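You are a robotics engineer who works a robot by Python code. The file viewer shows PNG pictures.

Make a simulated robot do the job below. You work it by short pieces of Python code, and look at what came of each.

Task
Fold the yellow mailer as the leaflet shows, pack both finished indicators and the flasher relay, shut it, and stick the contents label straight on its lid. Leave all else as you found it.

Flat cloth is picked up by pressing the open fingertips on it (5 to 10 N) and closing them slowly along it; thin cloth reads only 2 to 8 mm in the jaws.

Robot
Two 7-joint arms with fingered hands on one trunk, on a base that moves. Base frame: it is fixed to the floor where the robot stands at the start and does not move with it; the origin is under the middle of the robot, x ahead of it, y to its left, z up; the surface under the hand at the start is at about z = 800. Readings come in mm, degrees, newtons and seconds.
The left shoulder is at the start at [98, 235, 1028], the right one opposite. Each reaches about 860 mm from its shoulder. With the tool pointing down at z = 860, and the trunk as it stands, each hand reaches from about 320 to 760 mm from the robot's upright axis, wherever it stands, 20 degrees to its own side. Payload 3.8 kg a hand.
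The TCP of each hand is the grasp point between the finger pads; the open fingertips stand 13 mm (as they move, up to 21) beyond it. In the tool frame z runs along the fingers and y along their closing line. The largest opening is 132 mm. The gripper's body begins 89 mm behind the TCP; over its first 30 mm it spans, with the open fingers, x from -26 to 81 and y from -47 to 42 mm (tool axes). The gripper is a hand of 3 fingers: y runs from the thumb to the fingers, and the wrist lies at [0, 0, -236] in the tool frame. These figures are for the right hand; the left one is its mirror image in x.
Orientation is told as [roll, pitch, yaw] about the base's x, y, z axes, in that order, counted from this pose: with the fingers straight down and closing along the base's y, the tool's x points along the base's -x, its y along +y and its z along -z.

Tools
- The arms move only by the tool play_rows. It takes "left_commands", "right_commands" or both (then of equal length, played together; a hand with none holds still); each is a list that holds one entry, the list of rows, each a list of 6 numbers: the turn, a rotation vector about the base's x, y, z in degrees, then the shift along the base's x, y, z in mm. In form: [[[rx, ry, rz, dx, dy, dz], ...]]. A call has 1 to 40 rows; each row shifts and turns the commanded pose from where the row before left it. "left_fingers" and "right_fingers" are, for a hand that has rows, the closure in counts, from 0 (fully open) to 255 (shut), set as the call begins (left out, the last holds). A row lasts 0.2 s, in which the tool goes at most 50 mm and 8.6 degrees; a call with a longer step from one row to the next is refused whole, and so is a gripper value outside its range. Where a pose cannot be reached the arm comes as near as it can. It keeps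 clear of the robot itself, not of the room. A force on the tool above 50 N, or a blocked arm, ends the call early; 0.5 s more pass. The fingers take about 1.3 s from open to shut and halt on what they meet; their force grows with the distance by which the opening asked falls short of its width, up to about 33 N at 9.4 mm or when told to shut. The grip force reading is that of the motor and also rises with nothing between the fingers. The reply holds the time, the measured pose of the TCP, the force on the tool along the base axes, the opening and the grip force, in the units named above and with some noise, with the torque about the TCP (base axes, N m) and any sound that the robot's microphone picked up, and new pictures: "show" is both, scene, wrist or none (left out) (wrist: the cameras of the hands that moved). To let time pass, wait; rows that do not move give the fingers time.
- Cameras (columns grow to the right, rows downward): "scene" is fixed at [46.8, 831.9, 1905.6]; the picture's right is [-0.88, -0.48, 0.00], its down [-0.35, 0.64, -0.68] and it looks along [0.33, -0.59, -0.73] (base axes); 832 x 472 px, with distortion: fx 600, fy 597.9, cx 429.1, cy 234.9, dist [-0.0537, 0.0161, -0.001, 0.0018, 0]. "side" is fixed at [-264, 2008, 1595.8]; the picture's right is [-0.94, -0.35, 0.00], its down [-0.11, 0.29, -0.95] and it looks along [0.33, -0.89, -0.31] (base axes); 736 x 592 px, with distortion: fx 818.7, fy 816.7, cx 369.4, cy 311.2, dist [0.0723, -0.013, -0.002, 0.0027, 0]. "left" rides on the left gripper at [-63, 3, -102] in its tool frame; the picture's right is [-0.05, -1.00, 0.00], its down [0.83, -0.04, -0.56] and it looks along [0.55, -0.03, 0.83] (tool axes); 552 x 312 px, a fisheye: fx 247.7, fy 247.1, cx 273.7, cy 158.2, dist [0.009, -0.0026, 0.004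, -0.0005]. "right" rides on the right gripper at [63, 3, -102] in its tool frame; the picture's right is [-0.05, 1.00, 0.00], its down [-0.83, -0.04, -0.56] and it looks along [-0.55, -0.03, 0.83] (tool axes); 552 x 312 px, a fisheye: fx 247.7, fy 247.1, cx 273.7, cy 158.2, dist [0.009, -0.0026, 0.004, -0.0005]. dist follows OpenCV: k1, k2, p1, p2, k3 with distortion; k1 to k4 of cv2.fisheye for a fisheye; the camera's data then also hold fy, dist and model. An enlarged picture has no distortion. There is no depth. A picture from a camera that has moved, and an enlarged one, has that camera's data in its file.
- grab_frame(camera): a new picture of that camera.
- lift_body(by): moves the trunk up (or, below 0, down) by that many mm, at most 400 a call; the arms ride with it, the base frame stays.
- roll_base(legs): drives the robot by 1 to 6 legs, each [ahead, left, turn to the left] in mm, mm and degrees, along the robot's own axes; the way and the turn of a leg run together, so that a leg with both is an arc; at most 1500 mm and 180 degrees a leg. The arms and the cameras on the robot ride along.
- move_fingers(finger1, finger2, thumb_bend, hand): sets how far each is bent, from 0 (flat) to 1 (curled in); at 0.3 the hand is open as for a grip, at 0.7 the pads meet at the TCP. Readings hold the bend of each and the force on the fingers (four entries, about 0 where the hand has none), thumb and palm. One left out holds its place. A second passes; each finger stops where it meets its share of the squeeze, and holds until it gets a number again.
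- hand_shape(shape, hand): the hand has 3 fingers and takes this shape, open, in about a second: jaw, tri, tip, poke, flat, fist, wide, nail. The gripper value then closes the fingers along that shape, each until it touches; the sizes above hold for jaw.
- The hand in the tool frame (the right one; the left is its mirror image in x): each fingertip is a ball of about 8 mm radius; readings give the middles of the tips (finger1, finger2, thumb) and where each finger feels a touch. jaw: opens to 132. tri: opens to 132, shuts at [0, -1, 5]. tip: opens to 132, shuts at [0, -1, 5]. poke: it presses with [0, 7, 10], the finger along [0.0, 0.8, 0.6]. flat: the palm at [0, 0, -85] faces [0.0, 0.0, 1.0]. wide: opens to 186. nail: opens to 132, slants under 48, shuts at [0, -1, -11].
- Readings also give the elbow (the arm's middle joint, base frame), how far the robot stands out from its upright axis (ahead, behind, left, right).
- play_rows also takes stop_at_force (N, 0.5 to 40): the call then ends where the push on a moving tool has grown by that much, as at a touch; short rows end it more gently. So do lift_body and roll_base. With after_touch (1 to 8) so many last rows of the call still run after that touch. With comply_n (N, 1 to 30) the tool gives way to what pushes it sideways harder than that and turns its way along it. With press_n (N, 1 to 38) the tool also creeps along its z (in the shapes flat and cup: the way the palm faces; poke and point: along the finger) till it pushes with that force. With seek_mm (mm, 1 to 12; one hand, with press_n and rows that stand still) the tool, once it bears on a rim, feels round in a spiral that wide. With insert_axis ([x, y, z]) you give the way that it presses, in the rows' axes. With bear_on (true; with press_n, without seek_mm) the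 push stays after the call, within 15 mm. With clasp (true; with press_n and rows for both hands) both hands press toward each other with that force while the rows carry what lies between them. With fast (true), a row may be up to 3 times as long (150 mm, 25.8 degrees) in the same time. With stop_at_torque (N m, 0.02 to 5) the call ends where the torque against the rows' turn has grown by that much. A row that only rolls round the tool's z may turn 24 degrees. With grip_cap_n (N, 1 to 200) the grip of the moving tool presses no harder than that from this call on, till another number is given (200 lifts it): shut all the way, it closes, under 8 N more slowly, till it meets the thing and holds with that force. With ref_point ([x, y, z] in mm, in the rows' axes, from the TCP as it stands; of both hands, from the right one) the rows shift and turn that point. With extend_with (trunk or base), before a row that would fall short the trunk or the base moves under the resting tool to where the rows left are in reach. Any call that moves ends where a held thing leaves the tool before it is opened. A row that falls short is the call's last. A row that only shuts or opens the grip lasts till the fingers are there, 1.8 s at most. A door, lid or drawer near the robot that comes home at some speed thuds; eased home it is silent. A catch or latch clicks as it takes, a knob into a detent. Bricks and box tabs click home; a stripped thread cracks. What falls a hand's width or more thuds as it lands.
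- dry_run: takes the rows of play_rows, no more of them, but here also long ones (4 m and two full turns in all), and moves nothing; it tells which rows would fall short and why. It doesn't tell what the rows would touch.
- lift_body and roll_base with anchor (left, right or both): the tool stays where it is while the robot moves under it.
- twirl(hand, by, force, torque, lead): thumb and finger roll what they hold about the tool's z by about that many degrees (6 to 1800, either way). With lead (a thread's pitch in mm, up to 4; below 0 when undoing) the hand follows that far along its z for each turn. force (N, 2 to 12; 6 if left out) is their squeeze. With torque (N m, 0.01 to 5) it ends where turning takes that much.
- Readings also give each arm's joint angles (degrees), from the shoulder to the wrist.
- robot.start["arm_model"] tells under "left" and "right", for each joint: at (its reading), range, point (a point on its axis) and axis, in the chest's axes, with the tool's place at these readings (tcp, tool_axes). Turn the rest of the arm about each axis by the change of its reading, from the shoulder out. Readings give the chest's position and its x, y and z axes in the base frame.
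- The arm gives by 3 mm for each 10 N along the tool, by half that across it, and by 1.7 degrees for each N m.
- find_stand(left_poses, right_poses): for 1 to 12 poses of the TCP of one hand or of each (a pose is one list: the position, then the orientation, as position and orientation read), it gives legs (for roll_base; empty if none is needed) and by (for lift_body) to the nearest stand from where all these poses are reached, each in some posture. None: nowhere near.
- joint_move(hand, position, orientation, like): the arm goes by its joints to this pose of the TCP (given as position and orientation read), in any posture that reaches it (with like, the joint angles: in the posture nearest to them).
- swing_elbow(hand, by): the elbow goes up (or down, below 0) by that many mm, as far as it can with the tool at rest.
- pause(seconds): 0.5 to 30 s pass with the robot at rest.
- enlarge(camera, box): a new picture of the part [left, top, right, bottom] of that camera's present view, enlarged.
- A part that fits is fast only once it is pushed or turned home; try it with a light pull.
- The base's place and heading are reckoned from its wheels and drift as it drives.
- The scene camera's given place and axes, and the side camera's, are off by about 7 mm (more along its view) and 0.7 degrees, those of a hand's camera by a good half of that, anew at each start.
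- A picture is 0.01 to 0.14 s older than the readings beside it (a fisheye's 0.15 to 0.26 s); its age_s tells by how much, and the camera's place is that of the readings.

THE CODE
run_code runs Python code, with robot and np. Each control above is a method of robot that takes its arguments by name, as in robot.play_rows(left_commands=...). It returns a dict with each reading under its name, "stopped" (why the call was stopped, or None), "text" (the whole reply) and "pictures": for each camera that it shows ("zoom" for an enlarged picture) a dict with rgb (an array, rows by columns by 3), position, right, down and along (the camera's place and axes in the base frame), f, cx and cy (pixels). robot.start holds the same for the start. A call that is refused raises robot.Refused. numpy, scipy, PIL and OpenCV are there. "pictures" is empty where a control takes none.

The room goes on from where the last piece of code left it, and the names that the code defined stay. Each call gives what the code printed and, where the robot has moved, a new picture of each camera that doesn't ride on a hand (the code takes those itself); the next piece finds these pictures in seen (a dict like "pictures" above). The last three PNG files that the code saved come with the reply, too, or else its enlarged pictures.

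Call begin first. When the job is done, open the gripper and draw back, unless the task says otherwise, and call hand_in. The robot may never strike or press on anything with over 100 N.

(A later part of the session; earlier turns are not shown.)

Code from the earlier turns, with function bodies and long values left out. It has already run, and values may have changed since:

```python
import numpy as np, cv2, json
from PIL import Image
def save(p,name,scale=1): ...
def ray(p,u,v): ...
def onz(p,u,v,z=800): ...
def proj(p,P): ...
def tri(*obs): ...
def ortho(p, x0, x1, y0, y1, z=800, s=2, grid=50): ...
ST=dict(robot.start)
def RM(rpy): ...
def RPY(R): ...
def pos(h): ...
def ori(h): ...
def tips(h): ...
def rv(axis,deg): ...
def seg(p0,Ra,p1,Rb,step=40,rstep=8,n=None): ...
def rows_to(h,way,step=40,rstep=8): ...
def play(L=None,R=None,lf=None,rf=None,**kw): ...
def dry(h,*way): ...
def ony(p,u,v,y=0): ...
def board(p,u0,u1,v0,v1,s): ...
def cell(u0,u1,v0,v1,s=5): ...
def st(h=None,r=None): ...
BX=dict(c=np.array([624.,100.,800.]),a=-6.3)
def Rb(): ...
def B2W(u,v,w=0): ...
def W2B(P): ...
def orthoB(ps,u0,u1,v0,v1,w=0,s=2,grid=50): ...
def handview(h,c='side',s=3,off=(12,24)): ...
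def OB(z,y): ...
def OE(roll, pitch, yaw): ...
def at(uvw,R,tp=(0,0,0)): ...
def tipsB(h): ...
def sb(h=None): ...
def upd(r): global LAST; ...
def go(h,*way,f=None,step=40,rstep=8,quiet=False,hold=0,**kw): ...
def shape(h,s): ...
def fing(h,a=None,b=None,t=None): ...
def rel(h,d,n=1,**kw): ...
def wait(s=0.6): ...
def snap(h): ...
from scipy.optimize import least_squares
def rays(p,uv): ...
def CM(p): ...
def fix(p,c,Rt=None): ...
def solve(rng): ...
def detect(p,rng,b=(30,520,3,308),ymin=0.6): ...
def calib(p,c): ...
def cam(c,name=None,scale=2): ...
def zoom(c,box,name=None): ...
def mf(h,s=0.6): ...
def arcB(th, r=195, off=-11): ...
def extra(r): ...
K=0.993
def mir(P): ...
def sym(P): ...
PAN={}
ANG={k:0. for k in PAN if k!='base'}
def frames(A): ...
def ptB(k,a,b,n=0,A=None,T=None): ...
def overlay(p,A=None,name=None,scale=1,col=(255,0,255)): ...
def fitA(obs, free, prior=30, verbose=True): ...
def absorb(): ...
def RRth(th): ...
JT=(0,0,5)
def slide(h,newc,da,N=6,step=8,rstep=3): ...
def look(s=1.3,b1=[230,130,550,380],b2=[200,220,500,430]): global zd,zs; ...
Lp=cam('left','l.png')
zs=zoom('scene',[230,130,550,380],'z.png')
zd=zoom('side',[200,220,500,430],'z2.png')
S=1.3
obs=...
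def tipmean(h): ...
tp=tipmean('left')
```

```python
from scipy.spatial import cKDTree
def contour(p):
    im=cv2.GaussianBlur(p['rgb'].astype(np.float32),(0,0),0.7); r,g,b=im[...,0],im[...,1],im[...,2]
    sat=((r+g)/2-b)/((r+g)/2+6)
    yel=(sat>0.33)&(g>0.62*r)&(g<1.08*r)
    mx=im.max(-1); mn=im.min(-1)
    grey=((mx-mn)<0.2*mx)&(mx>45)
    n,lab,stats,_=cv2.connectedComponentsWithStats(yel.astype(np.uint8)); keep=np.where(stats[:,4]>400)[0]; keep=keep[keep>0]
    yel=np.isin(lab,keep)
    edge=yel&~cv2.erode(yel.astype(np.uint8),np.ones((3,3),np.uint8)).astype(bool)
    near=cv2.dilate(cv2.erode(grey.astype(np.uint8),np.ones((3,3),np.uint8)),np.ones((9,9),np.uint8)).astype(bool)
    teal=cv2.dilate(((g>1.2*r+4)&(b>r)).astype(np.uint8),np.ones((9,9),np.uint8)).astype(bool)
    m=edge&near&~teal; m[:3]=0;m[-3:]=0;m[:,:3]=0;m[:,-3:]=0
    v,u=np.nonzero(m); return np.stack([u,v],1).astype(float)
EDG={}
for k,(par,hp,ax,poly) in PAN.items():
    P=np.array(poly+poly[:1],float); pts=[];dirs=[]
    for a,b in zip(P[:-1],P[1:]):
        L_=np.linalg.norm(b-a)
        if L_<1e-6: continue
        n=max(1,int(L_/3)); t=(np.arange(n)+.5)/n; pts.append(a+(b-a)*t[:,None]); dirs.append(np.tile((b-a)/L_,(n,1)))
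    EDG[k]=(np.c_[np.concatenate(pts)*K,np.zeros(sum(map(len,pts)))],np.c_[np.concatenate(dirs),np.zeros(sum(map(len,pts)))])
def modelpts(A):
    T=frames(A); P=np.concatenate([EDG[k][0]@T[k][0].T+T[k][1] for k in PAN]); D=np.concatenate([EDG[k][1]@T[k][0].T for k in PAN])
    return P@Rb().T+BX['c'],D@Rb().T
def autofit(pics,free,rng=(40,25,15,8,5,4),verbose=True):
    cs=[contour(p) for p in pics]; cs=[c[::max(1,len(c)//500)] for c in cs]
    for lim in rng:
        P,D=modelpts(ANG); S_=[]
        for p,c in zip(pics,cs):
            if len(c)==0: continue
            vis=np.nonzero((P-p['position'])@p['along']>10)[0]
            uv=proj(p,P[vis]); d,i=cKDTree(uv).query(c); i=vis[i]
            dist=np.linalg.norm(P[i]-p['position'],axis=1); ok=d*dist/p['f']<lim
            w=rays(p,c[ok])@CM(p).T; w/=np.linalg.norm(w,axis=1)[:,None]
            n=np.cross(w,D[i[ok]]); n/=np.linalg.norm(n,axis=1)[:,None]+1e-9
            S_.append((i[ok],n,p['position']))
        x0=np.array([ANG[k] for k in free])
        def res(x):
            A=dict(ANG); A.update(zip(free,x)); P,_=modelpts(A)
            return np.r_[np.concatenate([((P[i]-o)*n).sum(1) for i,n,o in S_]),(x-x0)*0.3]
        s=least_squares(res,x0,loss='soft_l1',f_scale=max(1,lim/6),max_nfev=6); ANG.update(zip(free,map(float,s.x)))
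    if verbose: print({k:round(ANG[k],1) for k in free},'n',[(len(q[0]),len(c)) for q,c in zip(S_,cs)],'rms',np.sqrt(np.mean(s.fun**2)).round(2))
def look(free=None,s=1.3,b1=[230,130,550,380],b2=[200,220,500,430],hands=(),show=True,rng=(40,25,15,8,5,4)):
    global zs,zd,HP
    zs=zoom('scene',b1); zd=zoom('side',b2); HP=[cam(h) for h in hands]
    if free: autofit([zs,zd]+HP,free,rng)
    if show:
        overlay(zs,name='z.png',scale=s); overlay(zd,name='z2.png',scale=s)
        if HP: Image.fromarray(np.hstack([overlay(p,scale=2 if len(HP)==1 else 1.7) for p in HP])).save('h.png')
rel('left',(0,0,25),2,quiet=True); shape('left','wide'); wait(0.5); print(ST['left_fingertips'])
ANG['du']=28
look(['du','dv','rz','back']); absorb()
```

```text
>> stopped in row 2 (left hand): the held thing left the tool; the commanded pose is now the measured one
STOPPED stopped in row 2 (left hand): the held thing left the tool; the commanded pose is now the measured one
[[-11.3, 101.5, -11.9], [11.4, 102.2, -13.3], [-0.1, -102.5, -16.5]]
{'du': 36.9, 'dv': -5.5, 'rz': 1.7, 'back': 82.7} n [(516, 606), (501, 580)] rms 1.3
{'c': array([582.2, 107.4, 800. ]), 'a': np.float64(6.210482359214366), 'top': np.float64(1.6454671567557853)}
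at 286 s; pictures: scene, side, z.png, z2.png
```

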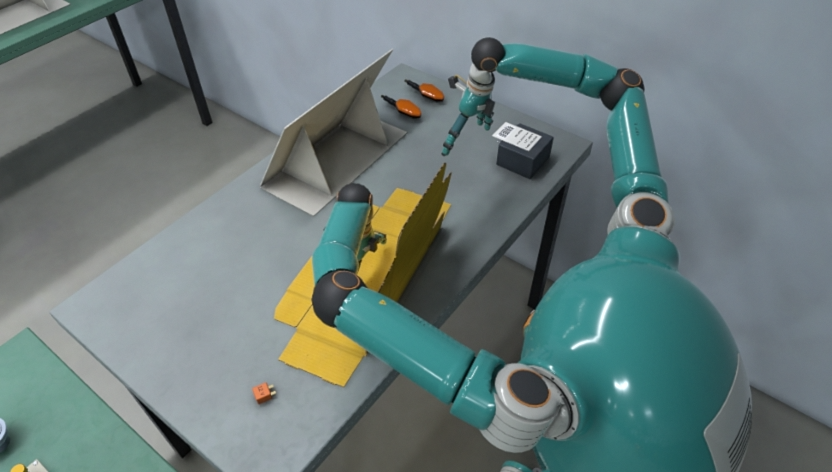

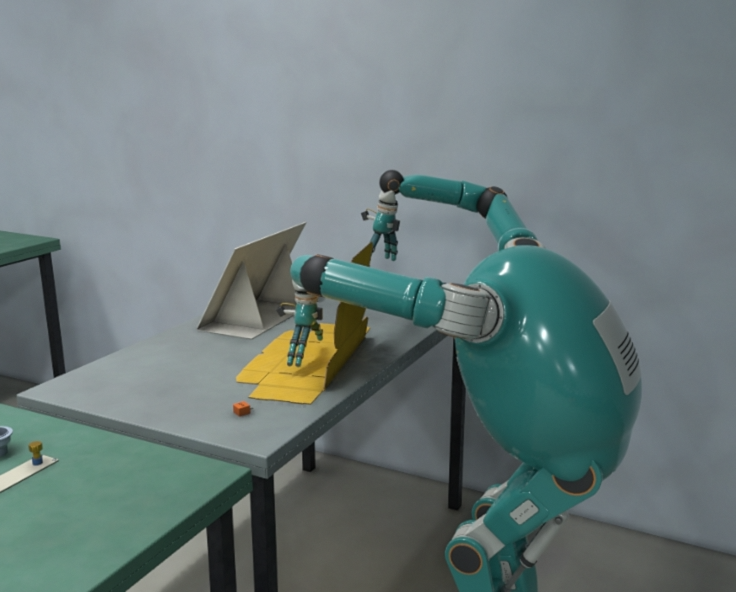

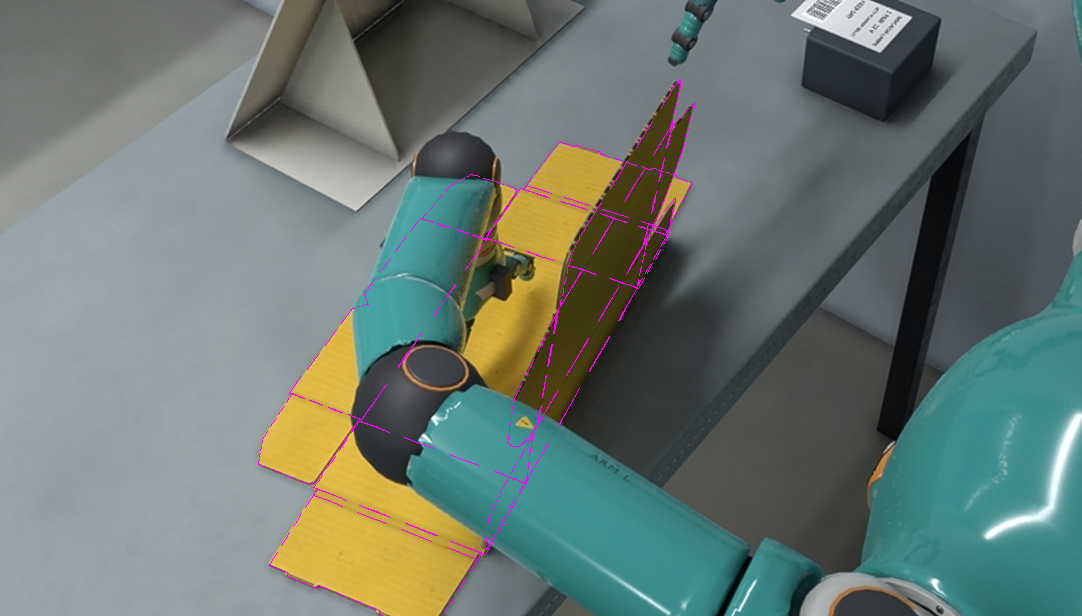

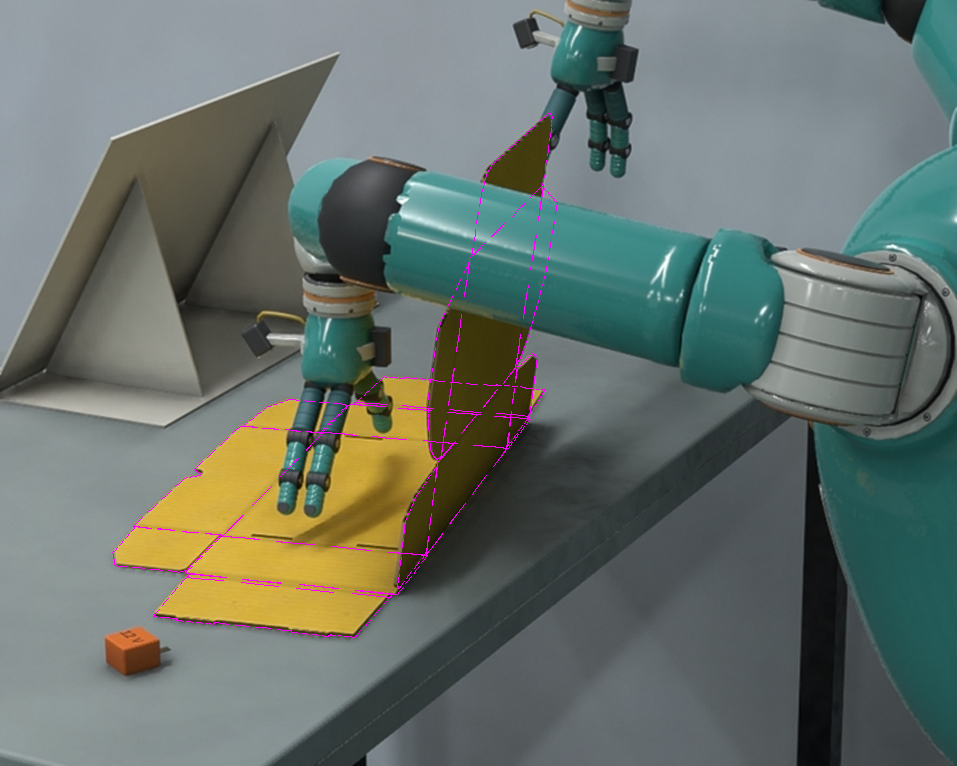

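```python
tp=np.array([0,0,-14.5])
go('left',at((20,5,22),OE(1,0,0),tp))
rel('left',(0,0,-18),9,stop_at_force=3)
rel('left',(0,0,0),5,press_n=14)
print(ST['left_fingertips'])
slide('left',(557,108),0,N=14,step=5)
look(['du','dv','rz','back'],show=False); absorb()
```

```text
L tcp [19.3  5.8  9. ] tips [ 30.8 107.1  22.5] [  8.2 107.8  23.9] [ 19.3 -96.9  23.9] F [0.2 0.2 0.3] ff [0.0, 0.1] [0.0, 0.0] J [123  32 -95  64 -75  78 -21] el [-113  264  306]
   >> stopped in row 8 (left hand): the force on the tool changed by as much as was asked; the commanded pose now lies on the row's line, as far along as the tool got
STOPPED stopped in row 8 (left hand): the force on the tool changed by as much as was asked; the commanded pose now lies on the row's line, as far along as the tool got
L tcp [20.5  5.  -3.1] tips [ 32.4 107.9  11.1] [  9.3 107.   11.8] [ 20.4 -97.8  11.8] F [-0.2  0.3  1.4] ff [0.1, 0.0] [0.9, 0.1] J [122  31 -95  64 -76  77 -21] el [-111  262  298]
L tcp [21.3  5.6 -4.4] tips [ 33.  107.    9.8] [ 10.  107.6   9.8] [ 20.1 -97.5  10.4] F [-0.5  1.5 11.4] ff [4.7, 4.2] [7.1, 0.1] J [121  31 -95  64 -76  76 -21] el [-108  260  299]
[[-11.5, 101.6, -12.8], [11.5, 102.2, -12.8], [1.0, -102.9, -16.2]]
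L tcp [23.2  5.  -4.7] tips [ 35.2 106.4   8.8] [ 11.5 105.1   9.7] [ 23.3 -97.    9.3] F [ 6.2  1.5 15.2] ff [4.2, 4.8] [6.8, 0.0] J [122  33 -95  71 -77  75 -16] el [-84 270 305]
{'du': 16.4, 'dv': -3.4, 'rz': -0.1, 'back': 82.9} n [(512, 563), (499, 568)] rms 1.3
{'c': array([573.6, 106.4, 800. ]), 'a': np.float64(6.076693350916268), 'top': np.float64(1.6454671567557853)}
at 292 s; pictures: scene, side, 345_zoom.png, 346_zoom.png
```

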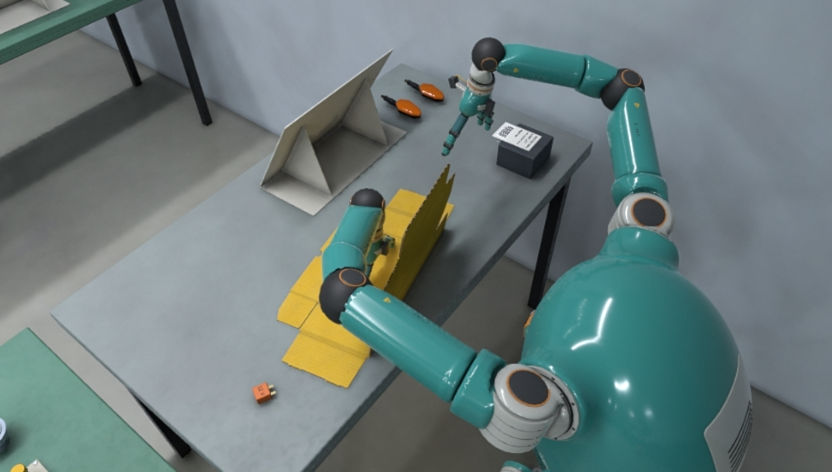

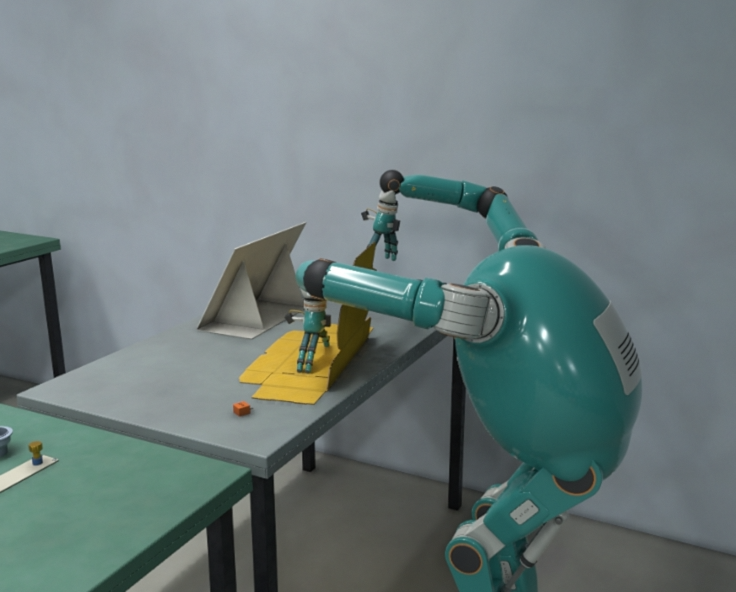

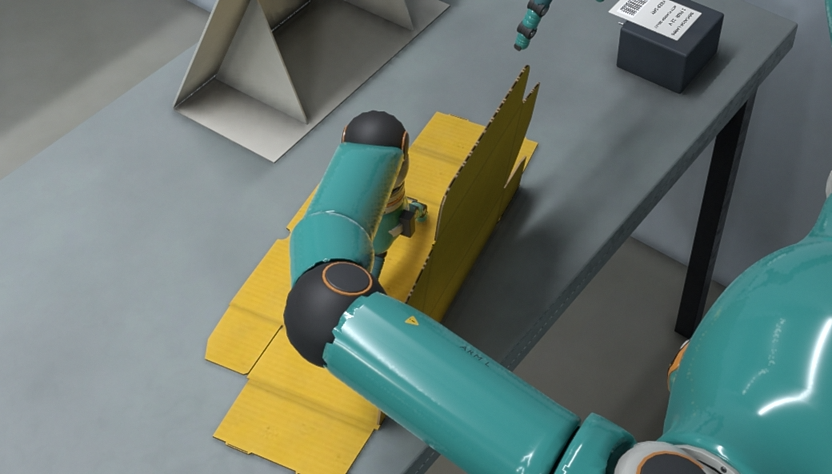

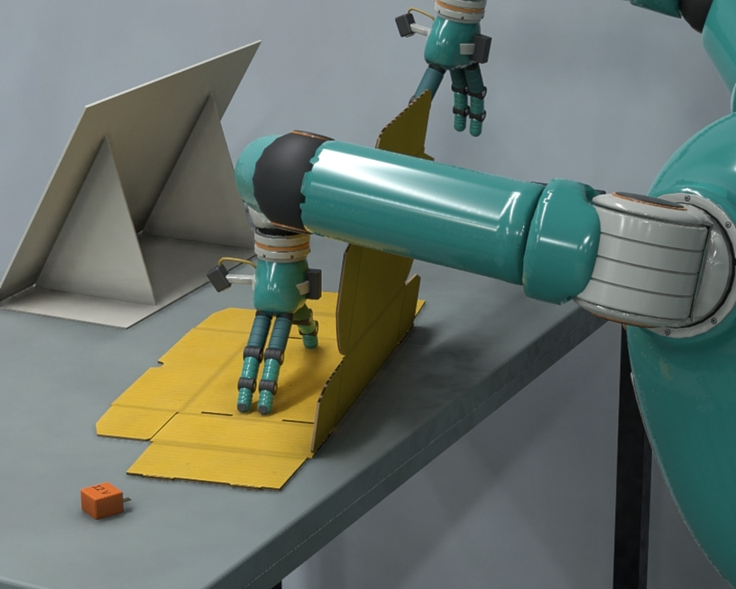

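```python
rel('left',(0,0,30),2,quiet=True); shape('left','jaw')
go('left',at((40,150,160),OE(0,0,0)),at((0,300,260),OE(0,0,-40)))
go('right',([470,-330,1030],ori('right')))
r=upd(robot.lift_body(by=110)); extra(r); print(ST['chest position']); sb()
wait(0.5); look(['du','dv','rz','back','lid','tuck'],b1=[230,100,570,380]); absorb()
G=ptB('tuck',-372,0); print(G)
Rg=OE(0,0,-90)
dry('left',at((G[0],200,400),Rg),at((G[0],0,400),Rg),at(G,Rg),([530,150,1225],Rg),([530,150,1225],rv([0,0,1],84)@Rg),([530,150,1225],rv([0,0,1],167)@Rg),([520,120,1090],rv([0,0,1],167)@Rg))
```

```text
L tcp [  0.4 300.  260.8] tips [ 56.3 349.3 256.2] [ 39.  364.8 255.9] [-47.3 242.8 256.9] F [-0.4 -0.6  0. ] ff [0.0, 0.0] [0.1, 0.0] J [136  82 -81  92 -67 106 -75] el [-185  516  402]
R tcp [-151.1 -425.2  230.5] tips [-161.5 -499.6  224.3] [-183.1 -492.2  220.9] [-128.4 -353.7  229.3] F [-0.5 -0.6  0.4] ff [0.0, 0.0] [0.0, 0.0] J [124 100 -76  90 -76  97 -66] el [-477 -426  371]
[-2.3, 174.7, 1178.5]
L tcp [  1.6 299.1 367.1] tips [ 57.4 348.5 362.4] [ 39.9 364.  362.2] [-45.9 241.7 363.3] F [ 0.8 -0.5 -0.4] ff [0.0, 0.0] [0.0, 0.1] J [101  66 -59  77 -80 113 -80] el [-195  488  482]
R tcp [-148.7 -423.2  336.7] tips [-159.1 -497.7  330.5] [-180.6 -490.3  327.3] [-126.1 -351.8  335.3] F [ 0.3 -0.2  0.9] ff [0.1, 0.0] [0.0, 0.1] J [ 88  81 -52  75 -87 102 -69] el [-468 -407  458]
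{'du': -2.0, 'dv': 2.2, 'rz': 0.0, 'back': 84.5, 'lid': -3.7, 'tuck': 0.8} n [(385, 528), (633, 637)] rms 1.29
{'c': array([571.5, 108.4, 800. ]), 'a': np.float64(6.0815291078914795), 'top': np.float64(1.6454671567557853)}
[-124.4    0.   283.3]
every row is in reach
left fingertips at the last pose, as now bent (base frame): [[447.0, 140.0, 1088.0], [444.0, 116.0, 1088.0], [594.0, 110.0, 1088.0]]
at 300 s; pictures: scene, side, z.png, z2.png
```

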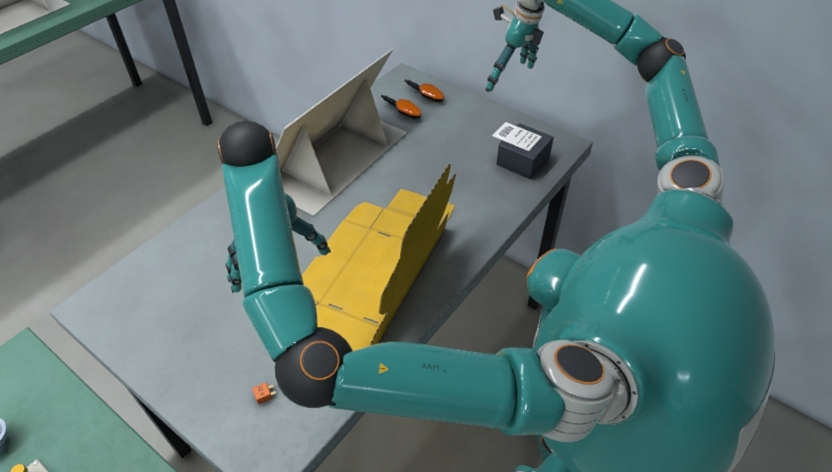

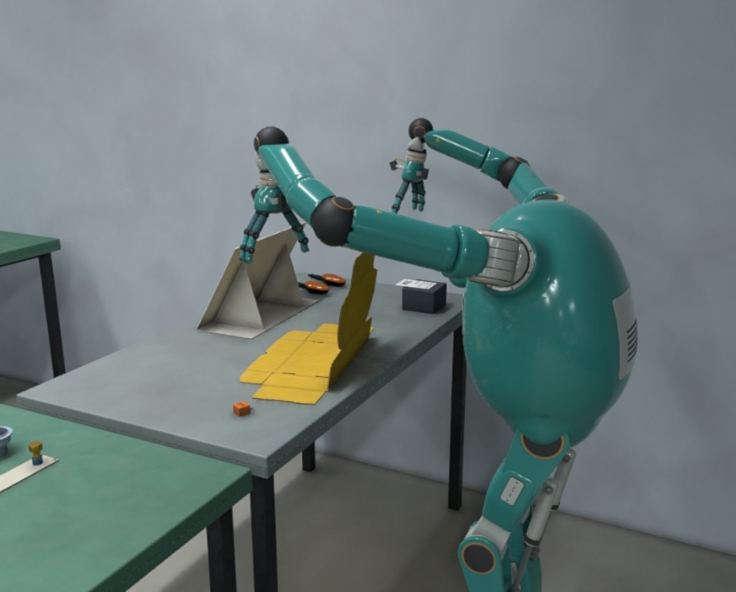

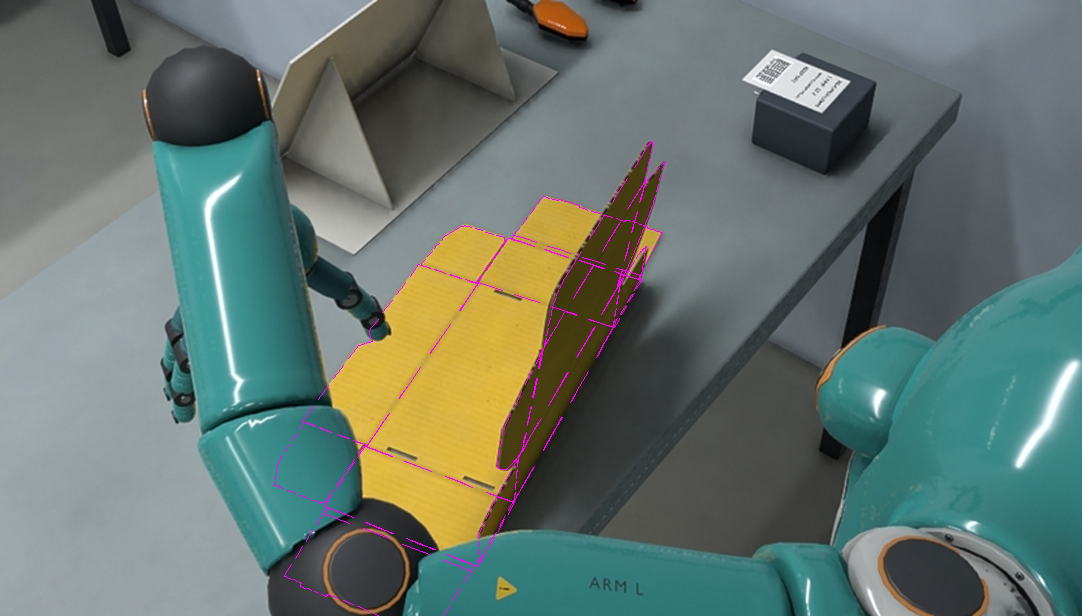

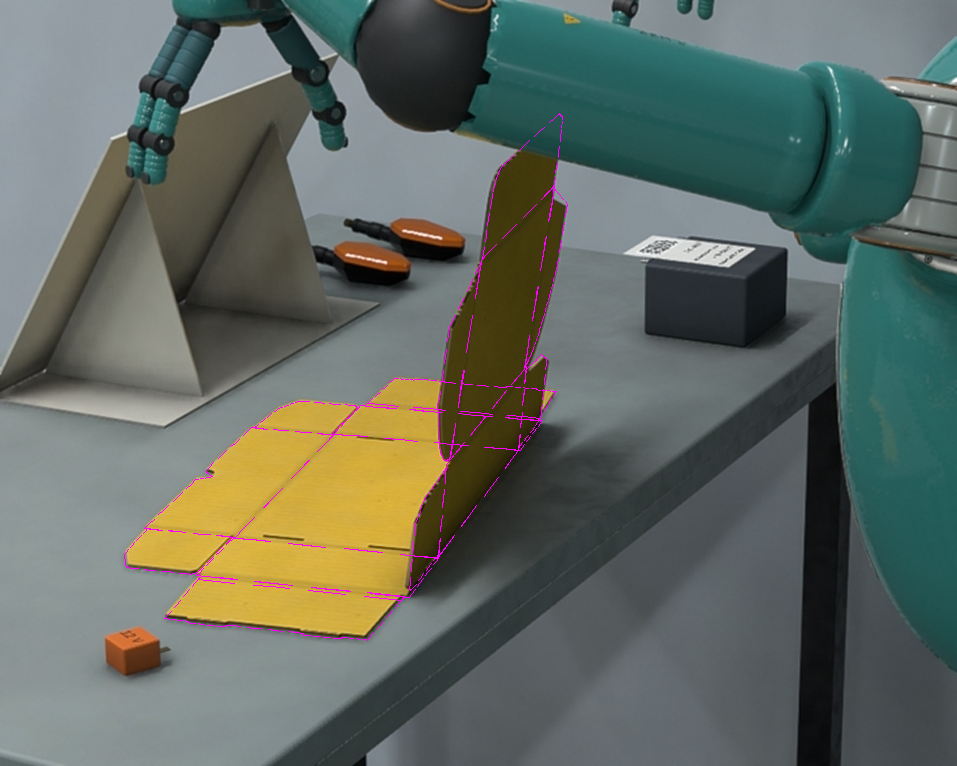

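```python
Rg=OE(0,-5,-90)
go('left',at((G[0]+30,200,390),Rg),at((G[0]-8,0,370),Rg),f=120)
G=ptB('tuck',-365,0)
go('left',at(G,Rg,(0,0,5)),step=15,stop_at_force=3)
wait(); overlay(cam('left'),name='h.png',scale=2);
```

```text
L tcp [-132.2   -1.3  372.8] tips [-89.  -12.7 370.9] [-89.4  11.5 371.5] [-175.    -2.4  365.4] F [ 0.3 -0.3  0.1] ff [0.1, 0.0] [0.1, 0.0] J [122  33 -72  80 -71 100 -92] el [-187  287  542]
L tcp [-125.6    0.1  279.8] tips [-82.5 -11.9 278. ] [-82.6  12.3 278.5] [-168.4   -0.5  272.4] F [-0.4  0.1  0.5] ff [0.1, 0.0] [0.1, 0.0] J [113  33 -75  88 -78  92 -89] el [-173  298  494]
at 308 s; pictures: scene, side, h.png
```

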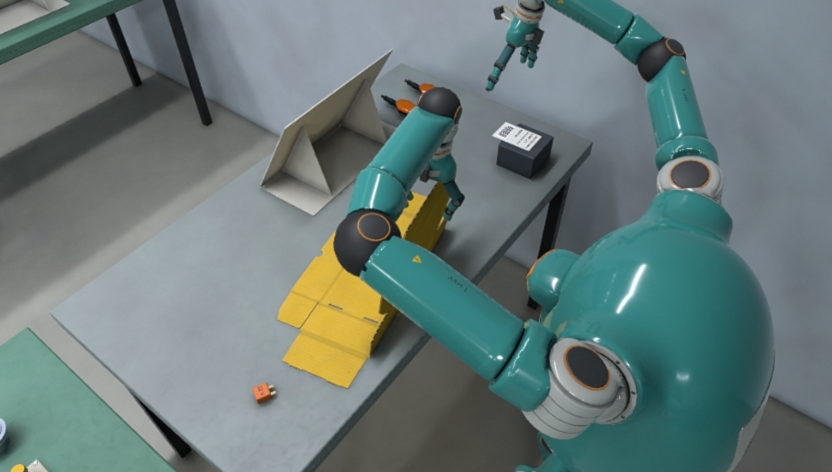

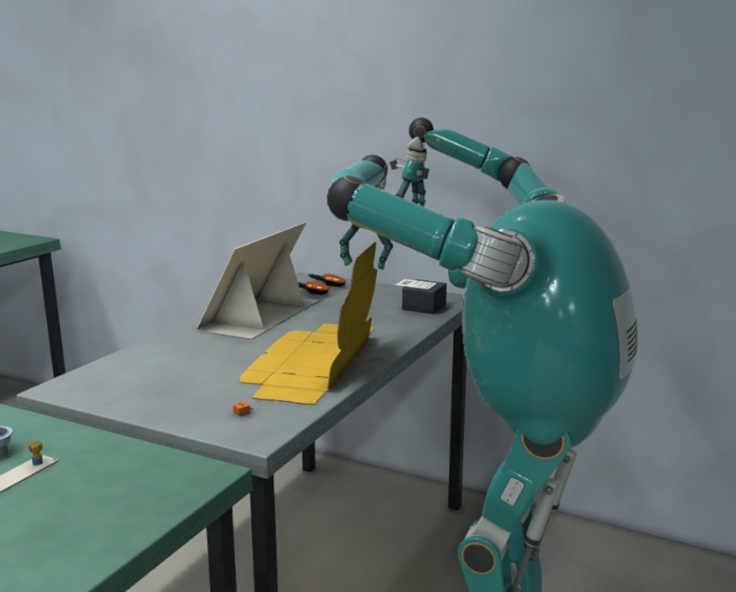

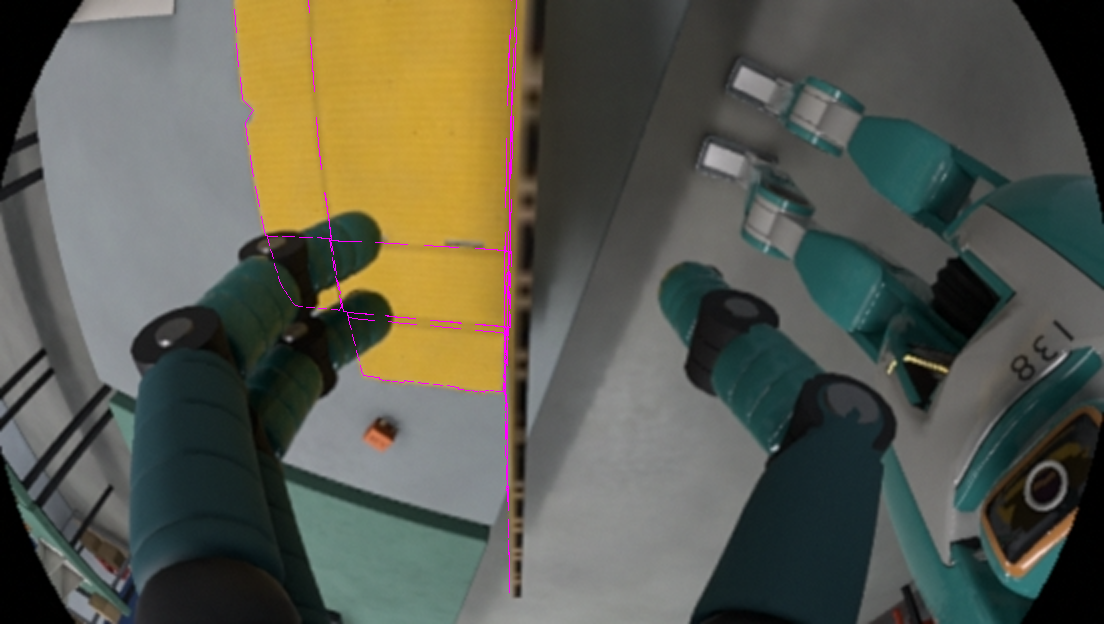

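```python
play(L=[[0]*6]*3,lf=255,grip_cap_n=25); sb('left'); print(ST['left_grip_width'],ST['left_gripper_force'],ST['left_fingertips'])
go('left',([505,115,1140],OE(0,0,-90)),step=8,hold=3)
print(mf('left')); go('left',([525,140,1215],OE(0,0,-90)),step=8,hold=3); print(mf('left',1.0),ST['left_grip_width'])
zs=zoom('scene',[230,100,570,380],'z.png'); zd=zoom('side',[200,150,500,430],'z2.png')
```

```text
L tcp [-125.5    0.   280. ] tips [-117.8  -11.9  276.2] [-117.8   11.9  276.4] [-132.6   -0.1  277. ] F [ 0. -0.  0.] ff [12.1, 11.3] [23.3, 0.0] J [113  33 -75  88 -78  92 -89] el [-173  298  494]
0.0 25.4 [[-11.9, 7.3, 4.5], [11.9, 7.3, 4.3], [-0.2, -7.4, 2.3]]
L tcp [-64.8  14.9 342. ] tips [-57.6   3.  337.5] [-57.5  26.8 337.7] [-72.2  14.7 339.7] F [ 0.3 -0.1 -0.9] ff [11.4, 11.5] [22.9, 0.0] J [ 116   31  -73   65  -74  102 -107] el [-175  284  508]
[ 0.  -0.1 -0.9]
L tcp [-42.5  35.2 414.2] tips [-35.1  23.4 409.7] [-35.2  47.2 409.9] [-49.9  35.  411.9] F [ 0.3  0.2 -1.2] ff [11.9, 11.6] [23.2, 0.0] J [ 124   30  -76   50  -70  108 -117] el [-195  271  550]
[-0.   0.  -1.2] 0.0
at 319 s; pictures: scene, side, z.png, z2.png
```

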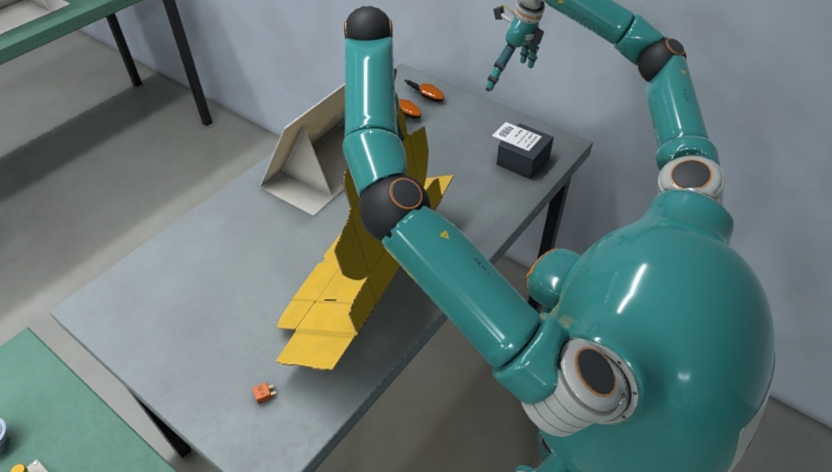

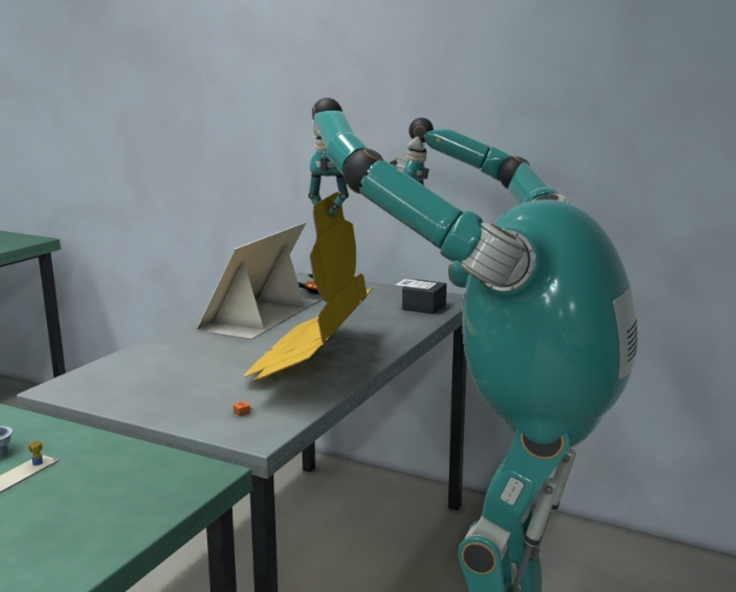

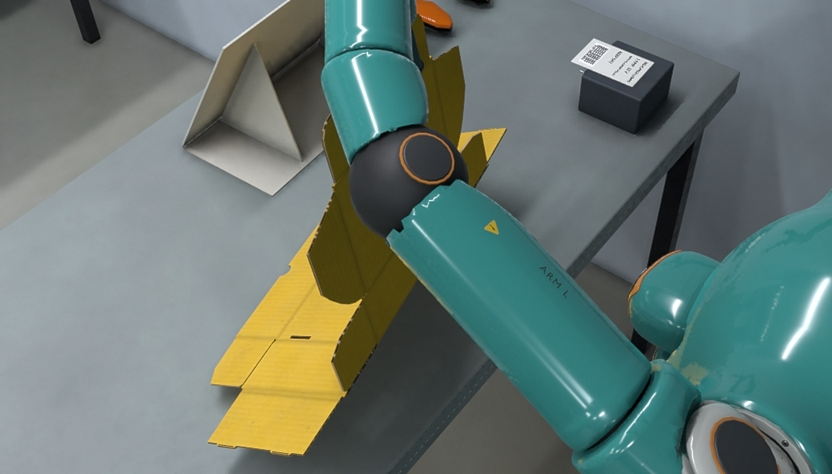

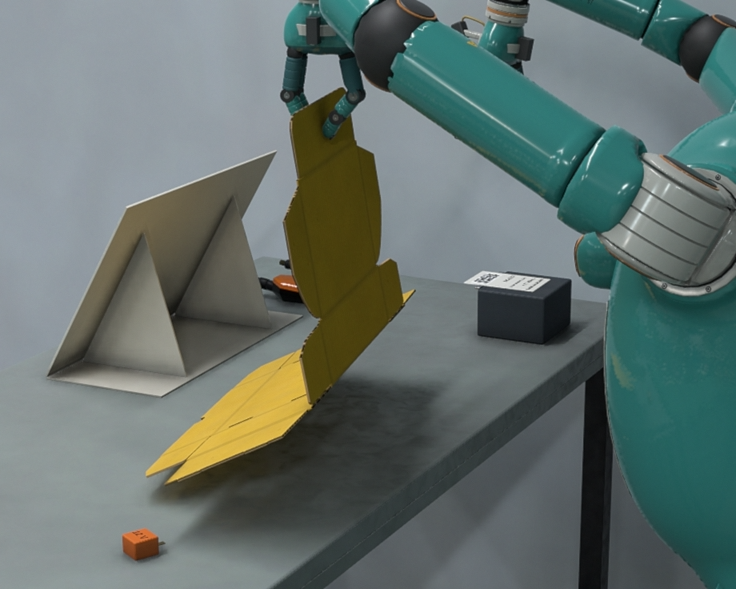

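```python
Rc=ori('left')
go('left',([525,140,1226],Rc),step=5,quiet=True)
go('left',([525,140,1226],rv([0,0,1],84)@Rc),rstep=2.5,hold=2)
zs=zoom('scene',[230,100,570,380],'z.png'); zd=zoom('side',[200,150,500,430],'z2.png')
```

```text
L tcp [-40.3  37.3 425.7] tips [-27.8  43.4 421.2] [-51.4  45.7 421.3] [-40.9  29.9 423.5] F [ 0.  -0.3 -1.8] ff [11.7, 11.6] [23.1, 0.0] J [128  31 -84  48 -63 106 -36] el [-207  266  565]
at 327 s; pictures: scene, side, z.png, z2.png
```

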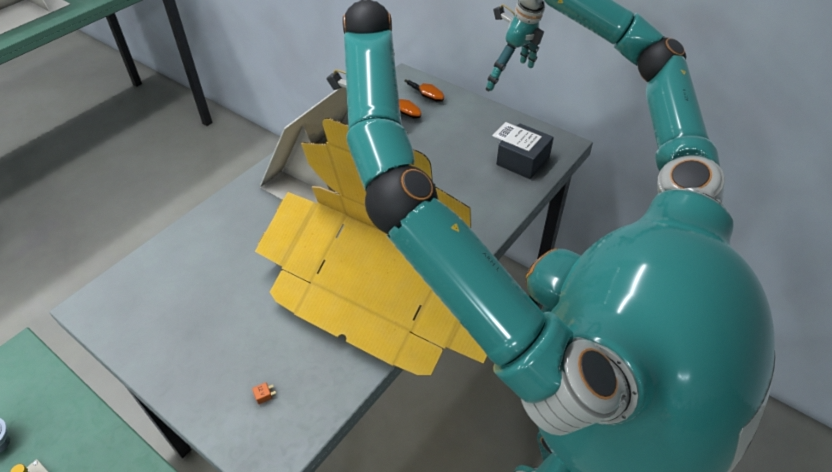

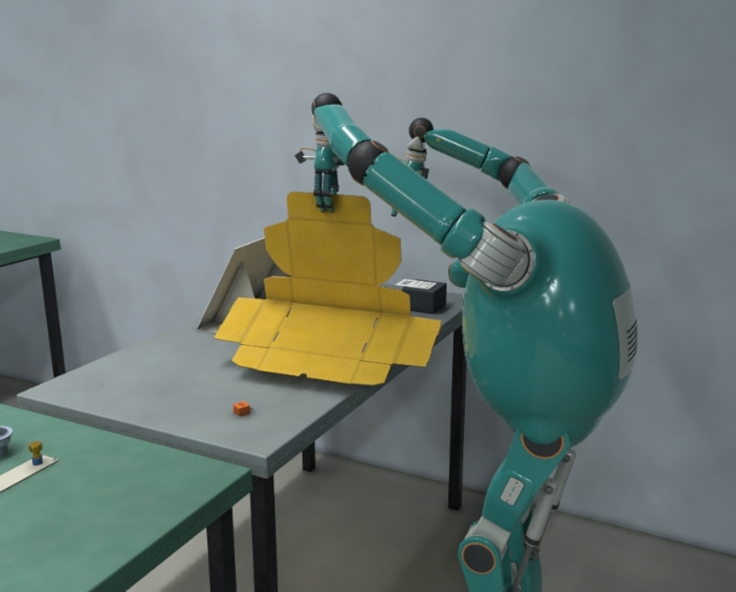

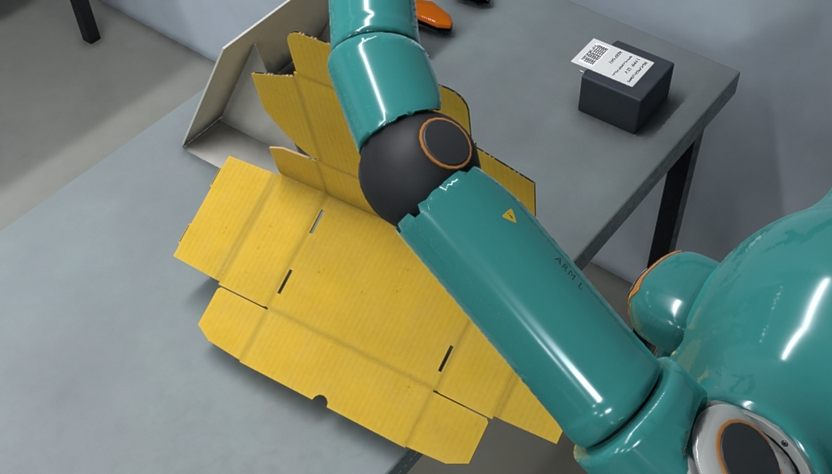

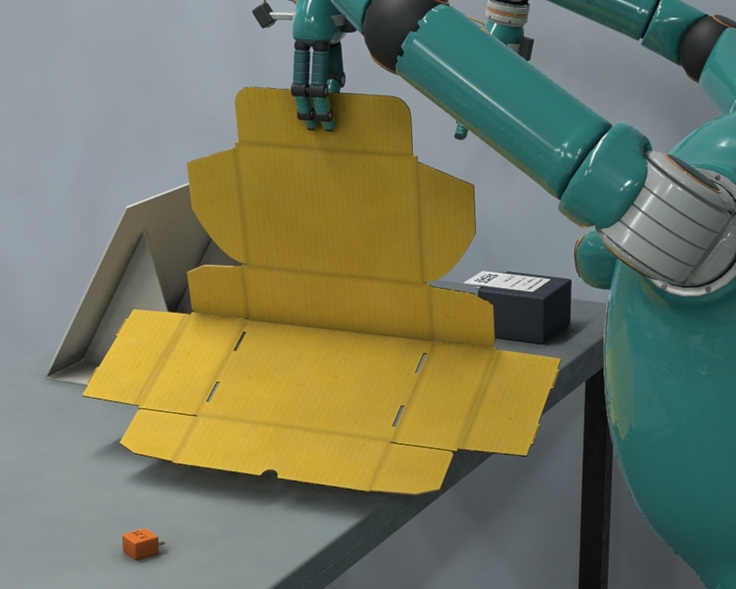

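```python
go('left',([525,140,1226],rv([0,0,1],167.3)@Rc),rstep=2.5,hold=2)
wait(1.5)
TB=dict(c=np.array([393,131.6,800.]),a=-6.62)
def T2W(X,Y,w=0): return TB['c']+rv([0,0,1],TB['a'])@np.array([X,Y,w],float)
def W2T(P): return (np.array(P)-TB['c'])@rv([0,0,1],TB['a'])
BX['a']=173.38; BX['c']=np.array([505,142,800.]); ANG.update(ry=30,dw=80,back=75,lid=-5,tuck=0)
look(['du','dv','dw','rz','ry','rx','back','lid'],b1=[230,100,570,400],b2=[200,150,520,430],rng=(60,40,25,15,8,5,4))
print(W2T(B2W(*ptB('front',163,0))),W2T(B2W(*ptB('front',85,0))),W2T(B2W(*ptB('back',-85,0))),W2T(pos('left')))
```

```text
L tcp [-44.8  38.4 427.8] tips [-49.4  51.6 423.3] [-54.6  28.4 423.6] [-37.6  37.  425.5] F [ 0.1 -0.3 -1.1] ff [11.6, 11.7] [23.2, 0.0] J [133  31 -94  49 -54 102  46] el [-219  270  585]
{'du': 9.2, 'dv': 1.0, 'dw': 106.3, 'rz': 0.3, 'ry': 27.0, 'rx': -0.1, 'back': 74.9, 'lid': -3.2} n [(668, 720), (528, 538)] rms 1.28
[-43.3  21.6  34. ] [25.7 21.9 69.2] [176.   22.6 145.9] [127.7  25.  427.8]
at 336 s; pictures: scene, side, z.png, z2.png
```

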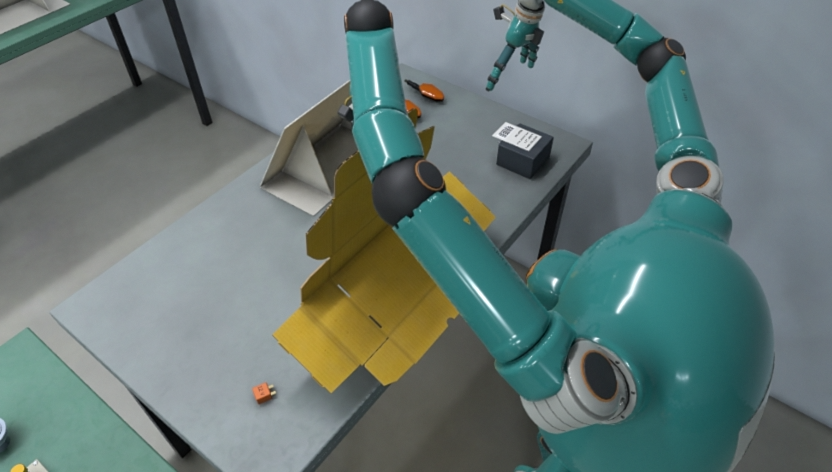

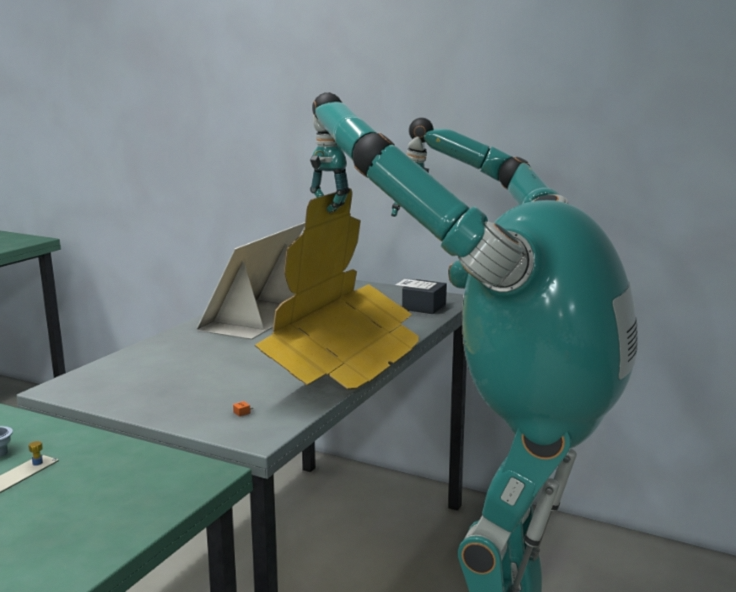

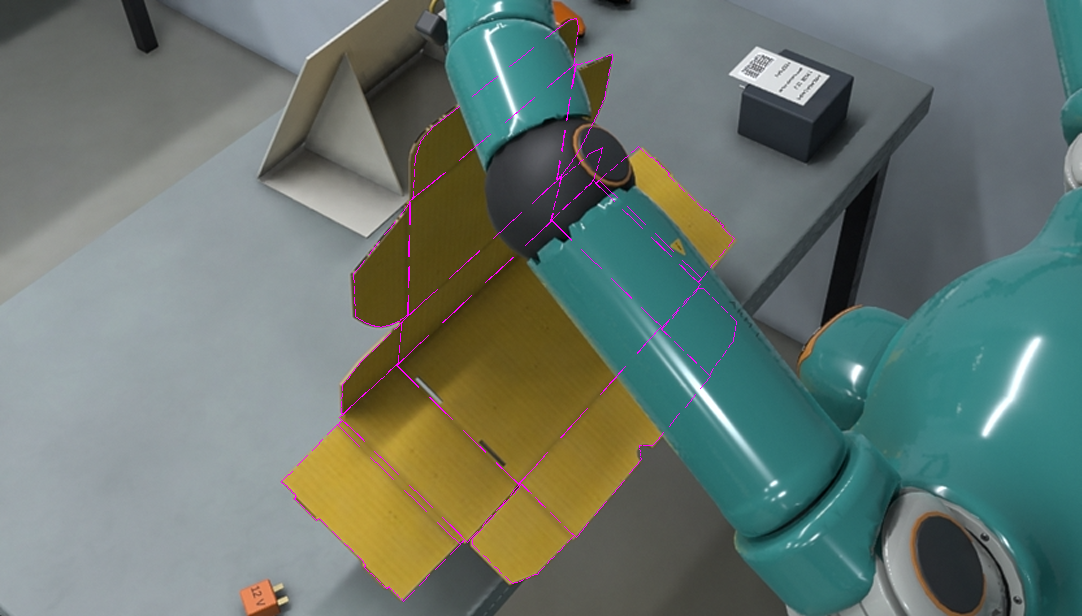

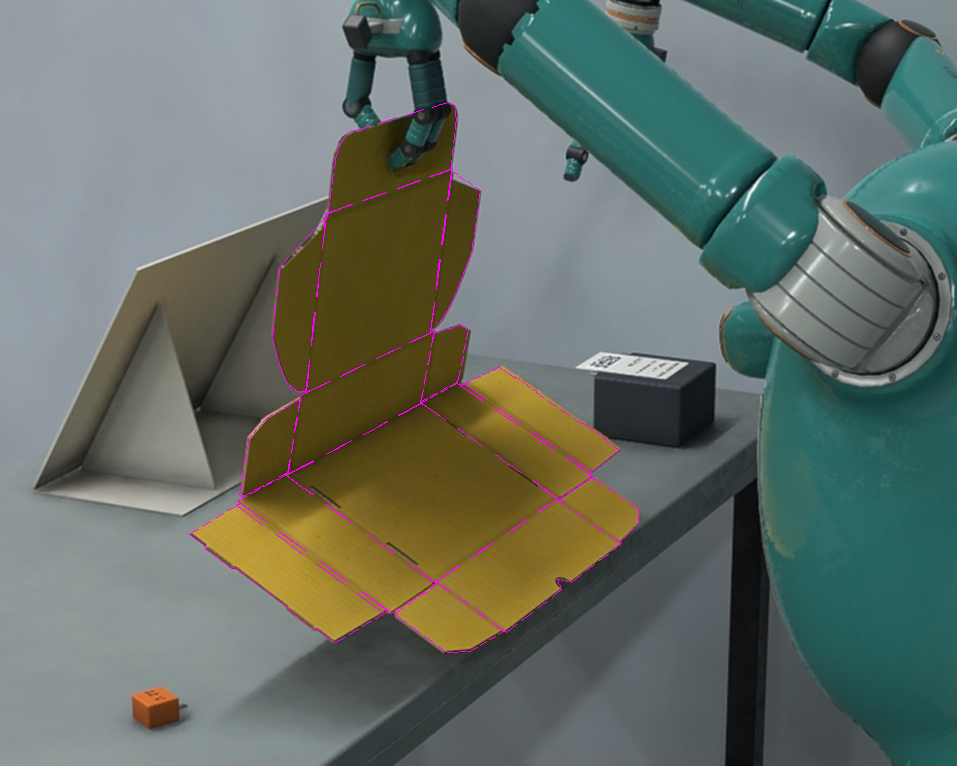

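```python
Rc=ori('left')
go('left',(T2W(68,0,400),Rc),(T2W(68,0,345),Rc),step=6)
go('left',(T2W(105,0,326),Rc),(T2W(140,0,302),Rc),(T2W(168,0,283),Rc),step=5,hold=2)
print(mf('left'))
BX['c']=T2W(48,0,0); ANG.update(du=0,dv=0,dw=0,rz=0,ry=0,rx=0,back=82,lid=-3)
look(['du','dv','dw','rz','ry','back','lid'],b1=[230,100,570,400],b2=[200,150,520,430],rng=(60,40,25,15,8,5,4))
```

```text
L tcp [ 42.9  24.6 343.6] tips [ 49.2  12.3 339.1] [ 50.2  36.5 339.3] [ 35.6  24.4 341.3] F [-0.6 -0.4 -0.1] ff [11.6, 11.7] [23.1, 0.0] J [130  38 -94  79 -54  87  63] el [ 196 -230  577]
L tcp [-57.5  23.1 281.9] tips [-51.3  10.8 277.5] [-51.1  35.7 277.9] [-64.9  23.5 277.1] F [ 0.5  0.4 -0.3] ff [12.1, 11.4] [23.3, 0.1] J [120  25 -96  51 -60  89  47] el [ 164 -176  511]
[ 0.4  0.2 -0.6]
{'du': -9.4, 'dv': -0.3, 'dw': -0.4, 'rz': 0.6, 'ry': -0.3, 'back': 85.4, 'lid': -1.0} n [(419, 571), (518, 525)] rms 1.47
at 347 s; pictures: scene, side, z.png, z2.png
```

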